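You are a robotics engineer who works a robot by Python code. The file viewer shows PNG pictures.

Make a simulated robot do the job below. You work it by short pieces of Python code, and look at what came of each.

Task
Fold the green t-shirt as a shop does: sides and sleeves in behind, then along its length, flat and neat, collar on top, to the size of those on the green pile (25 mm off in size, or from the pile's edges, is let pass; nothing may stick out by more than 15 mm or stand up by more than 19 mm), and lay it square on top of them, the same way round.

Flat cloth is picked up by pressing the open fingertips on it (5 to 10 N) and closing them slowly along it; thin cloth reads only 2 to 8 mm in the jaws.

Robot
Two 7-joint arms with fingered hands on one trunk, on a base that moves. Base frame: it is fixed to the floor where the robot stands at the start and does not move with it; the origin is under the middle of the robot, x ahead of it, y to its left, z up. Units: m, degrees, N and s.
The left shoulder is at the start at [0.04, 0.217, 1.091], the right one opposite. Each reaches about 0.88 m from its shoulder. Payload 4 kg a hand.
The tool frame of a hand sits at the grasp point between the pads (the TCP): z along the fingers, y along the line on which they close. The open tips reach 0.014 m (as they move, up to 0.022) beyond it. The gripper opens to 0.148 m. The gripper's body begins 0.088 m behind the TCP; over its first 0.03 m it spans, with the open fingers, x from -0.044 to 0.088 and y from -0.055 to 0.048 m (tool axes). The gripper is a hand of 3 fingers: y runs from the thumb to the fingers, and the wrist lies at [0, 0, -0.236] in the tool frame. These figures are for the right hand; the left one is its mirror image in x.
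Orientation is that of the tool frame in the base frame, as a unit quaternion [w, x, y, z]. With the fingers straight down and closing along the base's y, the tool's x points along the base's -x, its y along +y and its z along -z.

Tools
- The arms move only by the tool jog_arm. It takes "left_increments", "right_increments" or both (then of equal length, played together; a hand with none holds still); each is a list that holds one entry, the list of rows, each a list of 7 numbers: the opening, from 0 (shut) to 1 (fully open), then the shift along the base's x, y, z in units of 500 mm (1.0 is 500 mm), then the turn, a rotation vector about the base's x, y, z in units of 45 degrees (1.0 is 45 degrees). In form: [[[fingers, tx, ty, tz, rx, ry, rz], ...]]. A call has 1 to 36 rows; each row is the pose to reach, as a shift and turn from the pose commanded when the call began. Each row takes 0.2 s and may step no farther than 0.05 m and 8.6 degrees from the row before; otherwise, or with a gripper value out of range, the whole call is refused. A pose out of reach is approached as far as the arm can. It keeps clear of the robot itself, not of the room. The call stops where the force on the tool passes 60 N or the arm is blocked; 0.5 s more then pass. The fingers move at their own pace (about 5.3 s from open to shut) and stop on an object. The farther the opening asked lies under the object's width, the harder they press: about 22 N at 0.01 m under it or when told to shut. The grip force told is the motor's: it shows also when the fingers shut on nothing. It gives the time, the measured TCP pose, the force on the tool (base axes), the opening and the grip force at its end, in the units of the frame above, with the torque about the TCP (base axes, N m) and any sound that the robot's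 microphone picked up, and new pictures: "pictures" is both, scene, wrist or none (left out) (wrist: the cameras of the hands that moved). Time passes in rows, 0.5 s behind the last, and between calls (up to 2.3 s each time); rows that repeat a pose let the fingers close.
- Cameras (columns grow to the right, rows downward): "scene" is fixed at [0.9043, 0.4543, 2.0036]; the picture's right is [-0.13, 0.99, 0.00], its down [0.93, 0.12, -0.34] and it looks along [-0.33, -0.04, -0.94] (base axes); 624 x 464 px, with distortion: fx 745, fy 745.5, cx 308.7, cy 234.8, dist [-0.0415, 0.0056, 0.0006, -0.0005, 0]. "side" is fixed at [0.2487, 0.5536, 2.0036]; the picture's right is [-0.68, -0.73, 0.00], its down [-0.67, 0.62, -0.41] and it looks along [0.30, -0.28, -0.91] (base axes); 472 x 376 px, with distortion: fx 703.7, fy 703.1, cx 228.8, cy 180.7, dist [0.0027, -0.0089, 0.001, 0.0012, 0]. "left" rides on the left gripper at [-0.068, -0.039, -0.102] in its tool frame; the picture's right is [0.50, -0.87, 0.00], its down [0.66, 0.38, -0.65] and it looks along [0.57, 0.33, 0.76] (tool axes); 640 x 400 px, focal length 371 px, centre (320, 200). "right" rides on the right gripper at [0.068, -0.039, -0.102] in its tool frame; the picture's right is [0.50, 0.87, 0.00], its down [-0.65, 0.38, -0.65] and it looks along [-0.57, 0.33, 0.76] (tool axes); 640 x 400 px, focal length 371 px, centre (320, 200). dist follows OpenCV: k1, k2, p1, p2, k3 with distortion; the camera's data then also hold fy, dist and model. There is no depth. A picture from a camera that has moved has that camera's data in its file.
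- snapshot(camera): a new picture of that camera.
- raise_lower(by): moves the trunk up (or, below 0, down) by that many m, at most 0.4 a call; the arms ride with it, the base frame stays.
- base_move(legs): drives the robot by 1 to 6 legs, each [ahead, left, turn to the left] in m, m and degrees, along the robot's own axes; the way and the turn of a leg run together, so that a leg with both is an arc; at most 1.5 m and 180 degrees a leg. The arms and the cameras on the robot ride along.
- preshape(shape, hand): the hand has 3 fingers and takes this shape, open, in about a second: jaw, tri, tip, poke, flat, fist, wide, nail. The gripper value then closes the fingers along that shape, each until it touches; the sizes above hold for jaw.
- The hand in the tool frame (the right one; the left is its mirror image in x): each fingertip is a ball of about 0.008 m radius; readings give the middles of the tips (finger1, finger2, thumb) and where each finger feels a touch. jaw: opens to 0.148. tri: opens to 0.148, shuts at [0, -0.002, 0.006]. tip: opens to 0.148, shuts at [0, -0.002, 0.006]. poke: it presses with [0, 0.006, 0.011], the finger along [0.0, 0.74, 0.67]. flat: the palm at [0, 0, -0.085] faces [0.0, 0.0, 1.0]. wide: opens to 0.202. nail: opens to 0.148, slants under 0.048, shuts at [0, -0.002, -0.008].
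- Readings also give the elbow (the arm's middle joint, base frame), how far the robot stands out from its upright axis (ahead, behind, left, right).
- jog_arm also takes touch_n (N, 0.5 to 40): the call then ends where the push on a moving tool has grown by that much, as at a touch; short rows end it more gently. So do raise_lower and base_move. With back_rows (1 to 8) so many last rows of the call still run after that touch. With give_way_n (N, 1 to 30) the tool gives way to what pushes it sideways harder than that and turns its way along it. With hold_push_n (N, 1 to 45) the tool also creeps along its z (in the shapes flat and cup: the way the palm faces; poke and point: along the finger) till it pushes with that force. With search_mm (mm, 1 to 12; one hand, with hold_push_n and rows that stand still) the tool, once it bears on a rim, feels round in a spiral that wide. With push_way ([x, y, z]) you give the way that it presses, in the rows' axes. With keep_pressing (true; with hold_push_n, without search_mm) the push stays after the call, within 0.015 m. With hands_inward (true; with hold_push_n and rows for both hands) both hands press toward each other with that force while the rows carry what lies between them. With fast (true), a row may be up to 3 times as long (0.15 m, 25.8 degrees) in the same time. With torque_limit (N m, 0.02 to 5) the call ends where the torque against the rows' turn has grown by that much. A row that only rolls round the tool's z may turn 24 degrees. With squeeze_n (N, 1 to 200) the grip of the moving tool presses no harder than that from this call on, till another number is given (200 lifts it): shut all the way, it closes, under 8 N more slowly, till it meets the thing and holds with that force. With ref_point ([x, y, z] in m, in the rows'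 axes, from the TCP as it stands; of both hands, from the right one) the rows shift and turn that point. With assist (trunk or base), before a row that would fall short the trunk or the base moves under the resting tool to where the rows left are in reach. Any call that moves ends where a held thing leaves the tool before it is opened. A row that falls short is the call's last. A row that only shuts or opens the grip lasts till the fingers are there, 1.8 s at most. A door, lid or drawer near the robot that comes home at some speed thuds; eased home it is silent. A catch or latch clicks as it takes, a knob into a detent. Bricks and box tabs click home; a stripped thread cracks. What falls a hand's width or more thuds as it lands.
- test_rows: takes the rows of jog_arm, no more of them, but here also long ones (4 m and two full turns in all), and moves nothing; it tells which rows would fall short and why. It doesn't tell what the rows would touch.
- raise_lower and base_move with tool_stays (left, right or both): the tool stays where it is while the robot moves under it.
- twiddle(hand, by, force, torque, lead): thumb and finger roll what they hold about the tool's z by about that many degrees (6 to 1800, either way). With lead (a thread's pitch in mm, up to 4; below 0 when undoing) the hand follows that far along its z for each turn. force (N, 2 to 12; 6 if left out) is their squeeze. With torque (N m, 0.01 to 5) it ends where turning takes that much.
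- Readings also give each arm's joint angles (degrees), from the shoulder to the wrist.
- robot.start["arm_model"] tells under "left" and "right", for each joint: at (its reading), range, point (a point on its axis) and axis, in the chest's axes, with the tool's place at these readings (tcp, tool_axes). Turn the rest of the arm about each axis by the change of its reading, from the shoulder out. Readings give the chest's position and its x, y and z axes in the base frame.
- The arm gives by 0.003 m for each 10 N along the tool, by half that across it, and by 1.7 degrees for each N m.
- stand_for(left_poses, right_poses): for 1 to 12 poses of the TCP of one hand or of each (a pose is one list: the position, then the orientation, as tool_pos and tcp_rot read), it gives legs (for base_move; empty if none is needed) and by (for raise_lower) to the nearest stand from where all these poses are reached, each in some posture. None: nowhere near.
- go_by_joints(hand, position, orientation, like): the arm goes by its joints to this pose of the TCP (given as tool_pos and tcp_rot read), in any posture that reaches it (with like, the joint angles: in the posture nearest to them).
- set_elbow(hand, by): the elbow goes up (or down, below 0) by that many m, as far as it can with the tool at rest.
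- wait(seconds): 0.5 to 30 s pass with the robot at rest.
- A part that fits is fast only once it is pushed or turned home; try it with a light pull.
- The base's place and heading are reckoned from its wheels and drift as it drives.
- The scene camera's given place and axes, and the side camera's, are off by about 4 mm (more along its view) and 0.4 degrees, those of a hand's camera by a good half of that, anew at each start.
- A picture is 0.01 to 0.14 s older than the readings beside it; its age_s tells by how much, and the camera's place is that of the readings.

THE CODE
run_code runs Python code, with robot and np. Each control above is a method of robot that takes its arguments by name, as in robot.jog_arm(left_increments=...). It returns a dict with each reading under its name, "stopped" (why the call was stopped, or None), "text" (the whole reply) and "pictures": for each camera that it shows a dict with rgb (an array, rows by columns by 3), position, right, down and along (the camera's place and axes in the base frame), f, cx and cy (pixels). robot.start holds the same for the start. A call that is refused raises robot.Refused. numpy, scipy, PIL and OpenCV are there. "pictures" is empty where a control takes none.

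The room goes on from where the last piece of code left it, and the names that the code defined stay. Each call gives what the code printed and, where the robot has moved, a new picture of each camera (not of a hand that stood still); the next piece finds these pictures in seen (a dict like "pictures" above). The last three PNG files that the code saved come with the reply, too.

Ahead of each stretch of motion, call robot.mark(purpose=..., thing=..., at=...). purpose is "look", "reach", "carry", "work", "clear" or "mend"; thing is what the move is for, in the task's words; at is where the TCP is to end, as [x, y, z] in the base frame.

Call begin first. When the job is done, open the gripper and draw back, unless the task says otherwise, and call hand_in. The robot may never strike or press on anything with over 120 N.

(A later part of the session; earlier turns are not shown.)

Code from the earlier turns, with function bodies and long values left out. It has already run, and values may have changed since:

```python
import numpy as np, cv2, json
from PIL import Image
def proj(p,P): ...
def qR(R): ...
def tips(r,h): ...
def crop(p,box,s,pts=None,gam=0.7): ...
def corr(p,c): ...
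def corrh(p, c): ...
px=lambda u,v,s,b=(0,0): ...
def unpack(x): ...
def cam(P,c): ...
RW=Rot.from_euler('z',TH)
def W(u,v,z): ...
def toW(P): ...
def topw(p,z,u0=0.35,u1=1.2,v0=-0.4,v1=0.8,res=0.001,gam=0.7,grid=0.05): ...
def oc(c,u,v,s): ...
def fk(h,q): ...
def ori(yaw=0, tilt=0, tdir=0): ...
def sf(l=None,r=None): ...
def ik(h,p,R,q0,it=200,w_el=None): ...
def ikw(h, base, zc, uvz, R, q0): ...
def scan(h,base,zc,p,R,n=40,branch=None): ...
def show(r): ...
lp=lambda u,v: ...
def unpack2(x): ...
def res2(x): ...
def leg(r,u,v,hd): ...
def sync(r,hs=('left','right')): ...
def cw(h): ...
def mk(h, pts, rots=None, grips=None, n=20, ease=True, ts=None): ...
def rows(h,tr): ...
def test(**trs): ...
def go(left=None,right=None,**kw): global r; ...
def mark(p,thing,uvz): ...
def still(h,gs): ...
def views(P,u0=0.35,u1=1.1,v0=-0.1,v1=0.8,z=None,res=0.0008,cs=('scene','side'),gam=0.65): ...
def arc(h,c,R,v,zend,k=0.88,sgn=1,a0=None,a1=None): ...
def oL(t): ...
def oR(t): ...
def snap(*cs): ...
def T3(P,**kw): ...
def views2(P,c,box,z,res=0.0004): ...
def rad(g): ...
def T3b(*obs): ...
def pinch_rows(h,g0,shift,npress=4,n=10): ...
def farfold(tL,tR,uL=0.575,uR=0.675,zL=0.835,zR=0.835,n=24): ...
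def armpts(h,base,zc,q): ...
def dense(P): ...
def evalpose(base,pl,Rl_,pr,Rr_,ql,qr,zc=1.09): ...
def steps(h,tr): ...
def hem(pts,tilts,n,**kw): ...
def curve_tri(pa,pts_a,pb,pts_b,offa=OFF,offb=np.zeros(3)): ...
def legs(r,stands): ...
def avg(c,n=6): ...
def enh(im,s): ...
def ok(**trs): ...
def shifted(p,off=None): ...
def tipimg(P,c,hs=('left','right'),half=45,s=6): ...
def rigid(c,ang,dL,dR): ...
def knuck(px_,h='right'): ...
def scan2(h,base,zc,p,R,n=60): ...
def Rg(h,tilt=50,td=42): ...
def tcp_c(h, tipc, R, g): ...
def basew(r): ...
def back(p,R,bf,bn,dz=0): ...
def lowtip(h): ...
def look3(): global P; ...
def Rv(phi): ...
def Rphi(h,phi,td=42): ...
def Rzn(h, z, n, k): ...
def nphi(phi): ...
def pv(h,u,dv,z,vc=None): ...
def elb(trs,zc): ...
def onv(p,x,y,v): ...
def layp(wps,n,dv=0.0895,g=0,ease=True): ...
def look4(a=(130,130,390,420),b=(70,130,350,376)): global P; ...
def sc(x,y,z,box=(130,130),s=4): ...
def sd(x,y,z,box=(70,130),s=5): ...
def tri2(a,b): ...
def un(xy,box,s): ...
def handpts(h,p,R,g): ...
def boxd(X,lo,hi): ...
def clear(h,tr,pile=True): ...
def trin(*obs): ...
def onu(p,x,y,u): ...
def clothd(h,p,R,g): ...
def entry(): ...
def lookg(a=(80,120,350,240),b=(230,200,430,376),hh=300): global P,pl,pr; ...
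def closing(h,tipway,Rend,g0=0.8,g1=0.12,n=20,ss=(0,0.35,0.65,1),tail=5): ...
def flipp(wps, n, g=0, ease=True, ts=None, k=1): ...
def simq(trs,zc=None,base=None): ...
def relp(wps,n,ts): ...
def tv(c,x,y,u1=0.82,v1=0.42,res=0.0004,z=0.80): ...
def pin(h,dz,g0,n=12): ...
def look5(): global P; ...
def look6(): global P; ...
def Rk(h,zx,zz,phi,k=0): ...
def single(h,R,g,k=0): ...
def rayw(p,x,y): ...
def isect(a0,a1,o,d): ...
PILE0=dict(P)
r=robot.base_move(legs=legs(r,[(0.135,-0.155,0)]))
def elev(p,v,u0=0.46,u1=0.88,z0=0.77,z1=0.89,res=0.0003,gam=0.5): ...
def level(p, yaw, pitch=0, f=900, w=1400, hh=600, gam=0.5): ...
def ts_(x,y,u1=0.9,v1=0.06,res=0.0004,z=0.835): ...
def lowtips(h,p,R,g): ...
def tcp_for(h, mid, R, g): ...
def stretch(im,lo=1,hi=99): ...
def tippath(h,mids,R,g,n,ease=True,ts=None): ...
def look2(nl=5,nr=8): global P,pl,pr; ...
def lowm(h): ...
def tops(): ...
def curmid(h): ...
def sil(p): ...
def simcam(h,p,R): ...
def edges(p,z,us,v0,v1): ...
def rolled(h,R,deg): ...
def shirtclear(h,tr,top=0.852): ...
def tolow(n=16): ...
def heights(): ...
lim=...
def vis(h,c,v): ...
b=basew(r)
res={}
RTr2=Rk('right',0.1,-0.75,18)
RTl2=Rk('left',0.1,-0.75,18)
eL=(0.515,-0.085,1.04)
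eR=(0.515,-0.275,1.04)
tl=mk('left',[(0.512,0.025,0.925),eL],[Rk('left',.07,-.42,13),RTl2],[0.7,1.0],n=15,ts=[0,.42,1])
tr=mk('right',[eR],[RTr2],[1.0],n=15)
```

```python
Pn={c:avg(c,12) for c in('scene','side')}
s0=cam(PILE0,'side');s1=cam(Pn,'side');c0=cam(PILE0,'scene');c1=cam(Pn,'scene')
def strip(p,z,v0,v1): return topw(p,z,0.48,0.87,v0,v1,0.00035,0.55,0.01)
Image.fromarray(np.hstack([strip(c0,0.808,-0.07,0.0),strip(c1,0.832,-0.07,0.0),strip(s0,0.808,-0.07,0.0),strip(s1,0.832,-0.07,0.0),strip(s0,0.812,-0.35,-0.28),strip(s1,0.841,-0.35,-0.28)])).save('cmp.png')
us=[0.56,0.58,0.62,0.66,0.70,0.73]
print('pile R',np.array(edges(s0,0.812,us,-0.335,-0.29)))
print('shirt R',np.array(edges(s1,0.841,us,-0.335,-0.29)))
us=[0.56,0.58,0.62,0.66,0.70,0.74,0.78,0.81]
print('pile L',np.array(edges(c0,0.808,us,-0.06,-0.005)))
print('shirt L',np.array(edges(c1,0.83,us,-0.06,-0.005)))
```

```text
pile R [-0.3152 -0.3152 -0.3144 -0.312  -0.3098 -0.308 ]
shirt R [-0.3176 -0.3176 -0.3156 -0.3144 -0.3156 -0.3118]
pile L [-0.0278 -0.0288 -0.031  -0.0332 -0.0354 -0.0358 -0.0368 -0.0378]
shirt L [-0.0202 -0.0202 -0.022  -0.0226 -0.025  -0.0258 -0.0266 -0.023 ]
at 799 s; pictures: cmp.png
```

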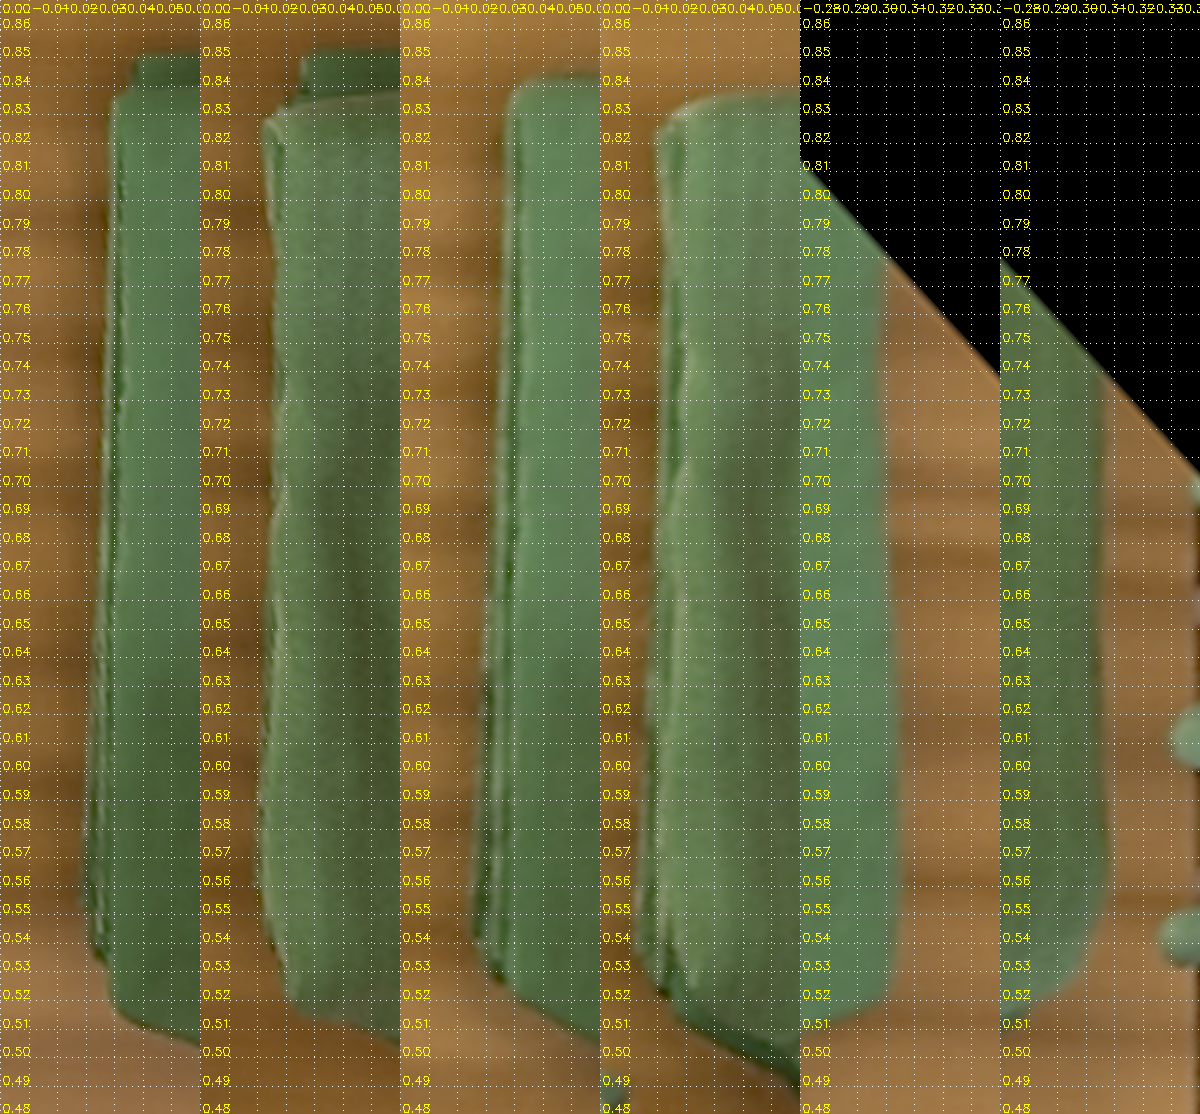

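```python
RTr2=Rk('right',0.1,-0.65,18);RTl2=Rk('left',0.07,-0.5,14)
eL=(0.50,0.04,1.02);eR=(0.515,-0.30,1.04)
tl=mk('left',[eL],[RTl2],[1.0],n=14)
tr=mk('right',[eR],[RTr2],[1.0],n=14)
simq({'left':tl,'right':tr});print(clear('left',tl),clear('right',tr))
sl,sr=shirtclear('left',tl),shirtclear('right',tr);print(sl,sr)
mark('clear','green t-shirt',eR)
if ok(left=tl,right=tr) and min(sl+sr)>0.02 and clear('left',tl)[0]>0.008:
    go(tl,tr);look2();tops()
```

```text
left min [ 64.  75. -91. 112. -52.  52.  72.] max [ 92.  82. -83. 123. -32.  64. 120.] end [ 92.  81. -83. 123. -52.  64. 120.] err 0.0002 elbow v [0.4   0.411]
right min [ 91.  60. -85. 117. -73.  56. 152.] max [ 95.  70. -77. 127. -67.  61. 168.] end [ 95.  70. -77. 127. -67.  61. 152.] err 0.0002 elbow v [-0.712 -0.678]
(0.0165, 0, 'thumb') (0.0888, 0, 'thumb')
[0.043, 0.047, 0.054, 0.06, 0.063, 0.066, 0.072, 0.079, 0.088, 0.097, 0.106, 0.114, 0.12, 0.125] [0.052, 0.055, 0.059, 0.063, 0.068, 0.074, 0.08, 0.086, 0.091, 0.097, 0.102, 0.106, 0.109, 0.112]
t 802.6 stopped None base [0.1543, -0.1585, 5.1] chest z 1.0774
  left W [0.504  0.0319 1.0168] F [0.0, -1.2, 0.7] w 0.1478 grip 0.1 q [ 89.  83. -80. 124. -53.  64. 121.] elbow [0.26 0.4  1.08]
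     tips [[-0.0722, 0.0413, 0.0058], [0.0708, 0.0406, 0.0057], [0.0002, -0.0815, 0.0056]] {}
  right W [ 0.5176 -0.309   1.0362] F [-1.1, -0.6, -0.4] w 0.1478 grip 0.0 q [ 94.  71. -76. 128. -67.  60. 154.] elbow [ 0.33 -0.72  1.1 ]
     tips [[0.0716, 0.041, 0.0059], [-0.0712, 0.041, 0.0063], [0.0, -0.0816, 0.006]] {}
at 803 s; pictures: scene, right, left, side, top.png
```

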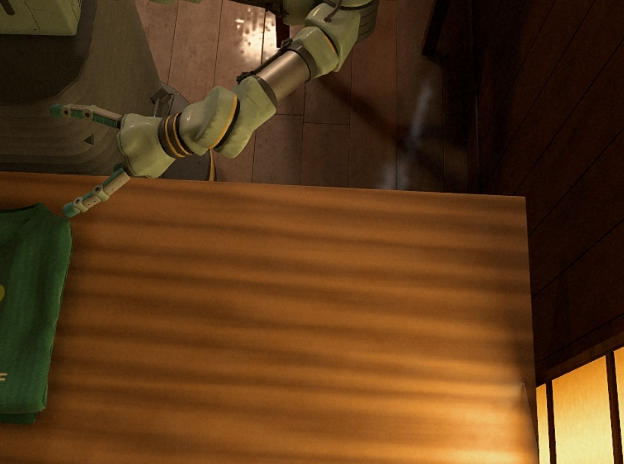

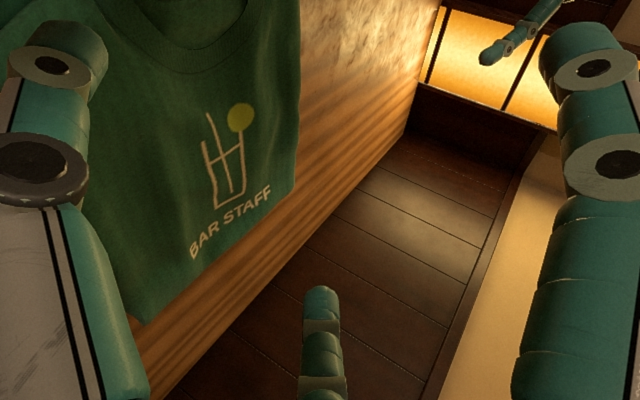

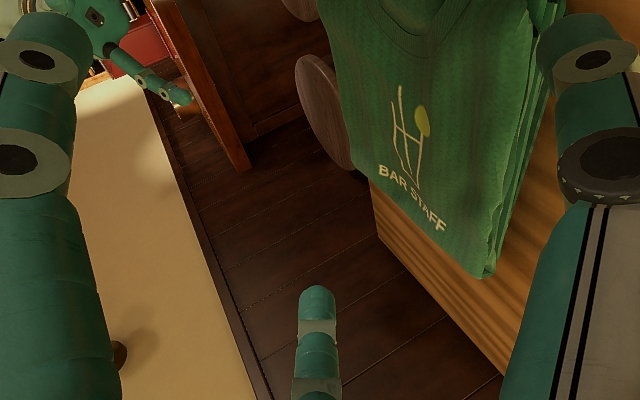

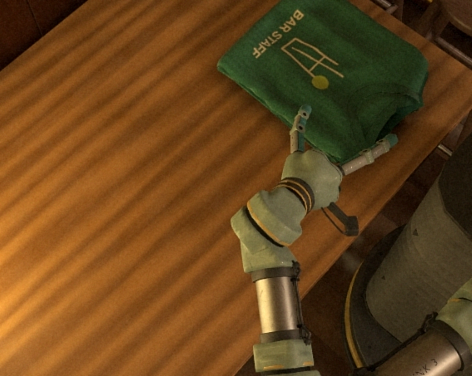

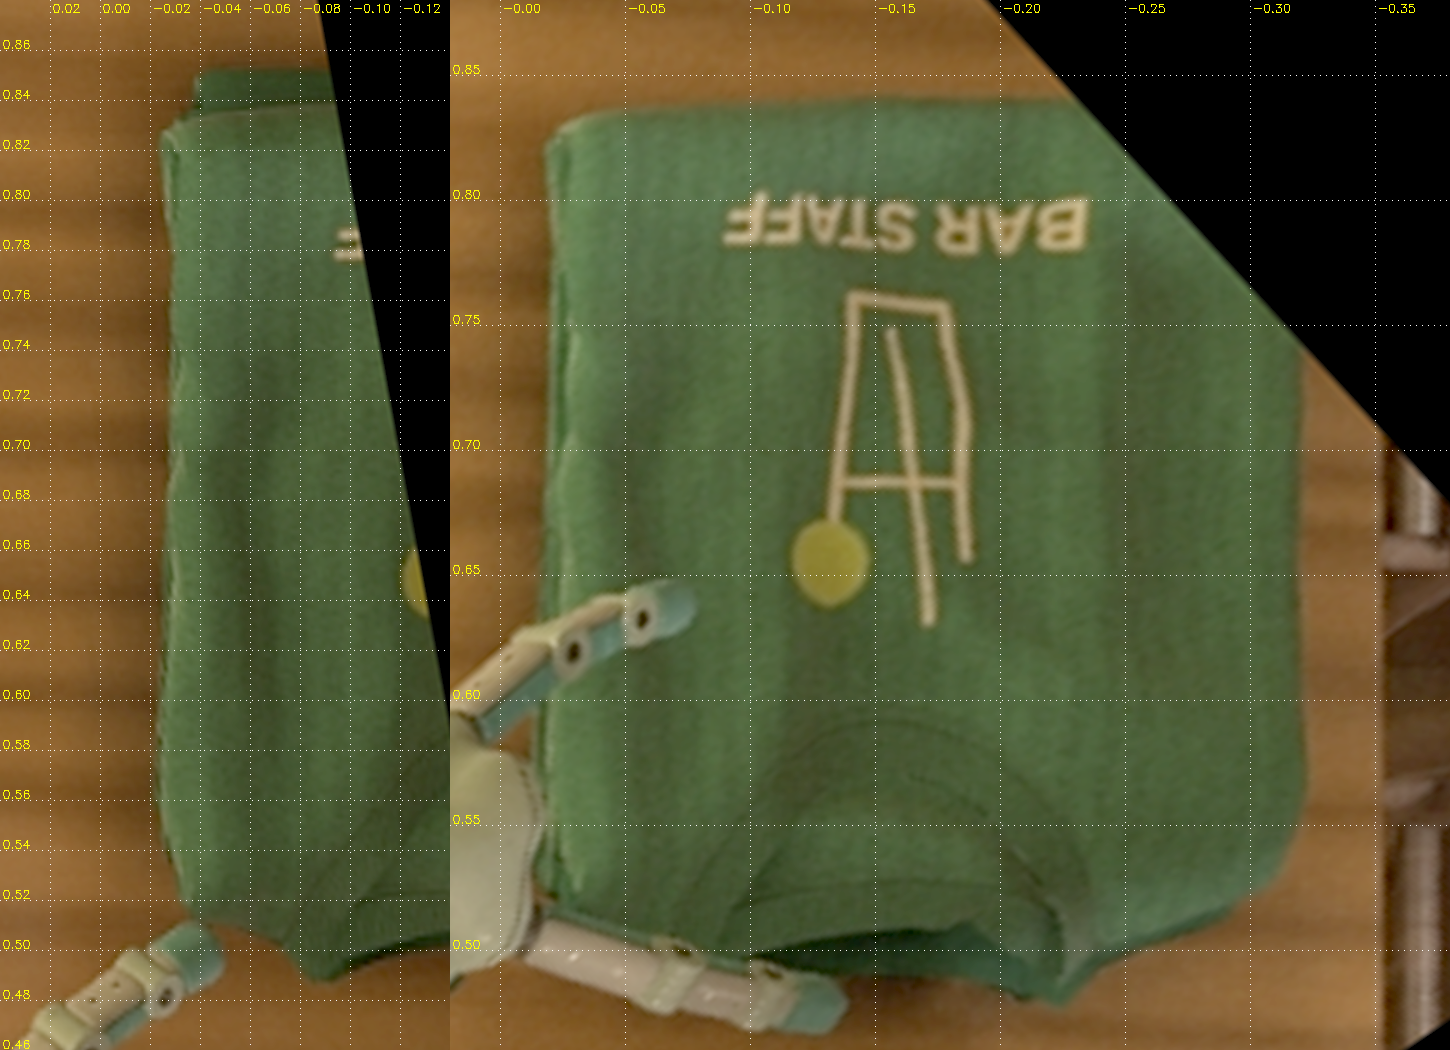

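Request:
hand_in()

```text
Handed in.
```

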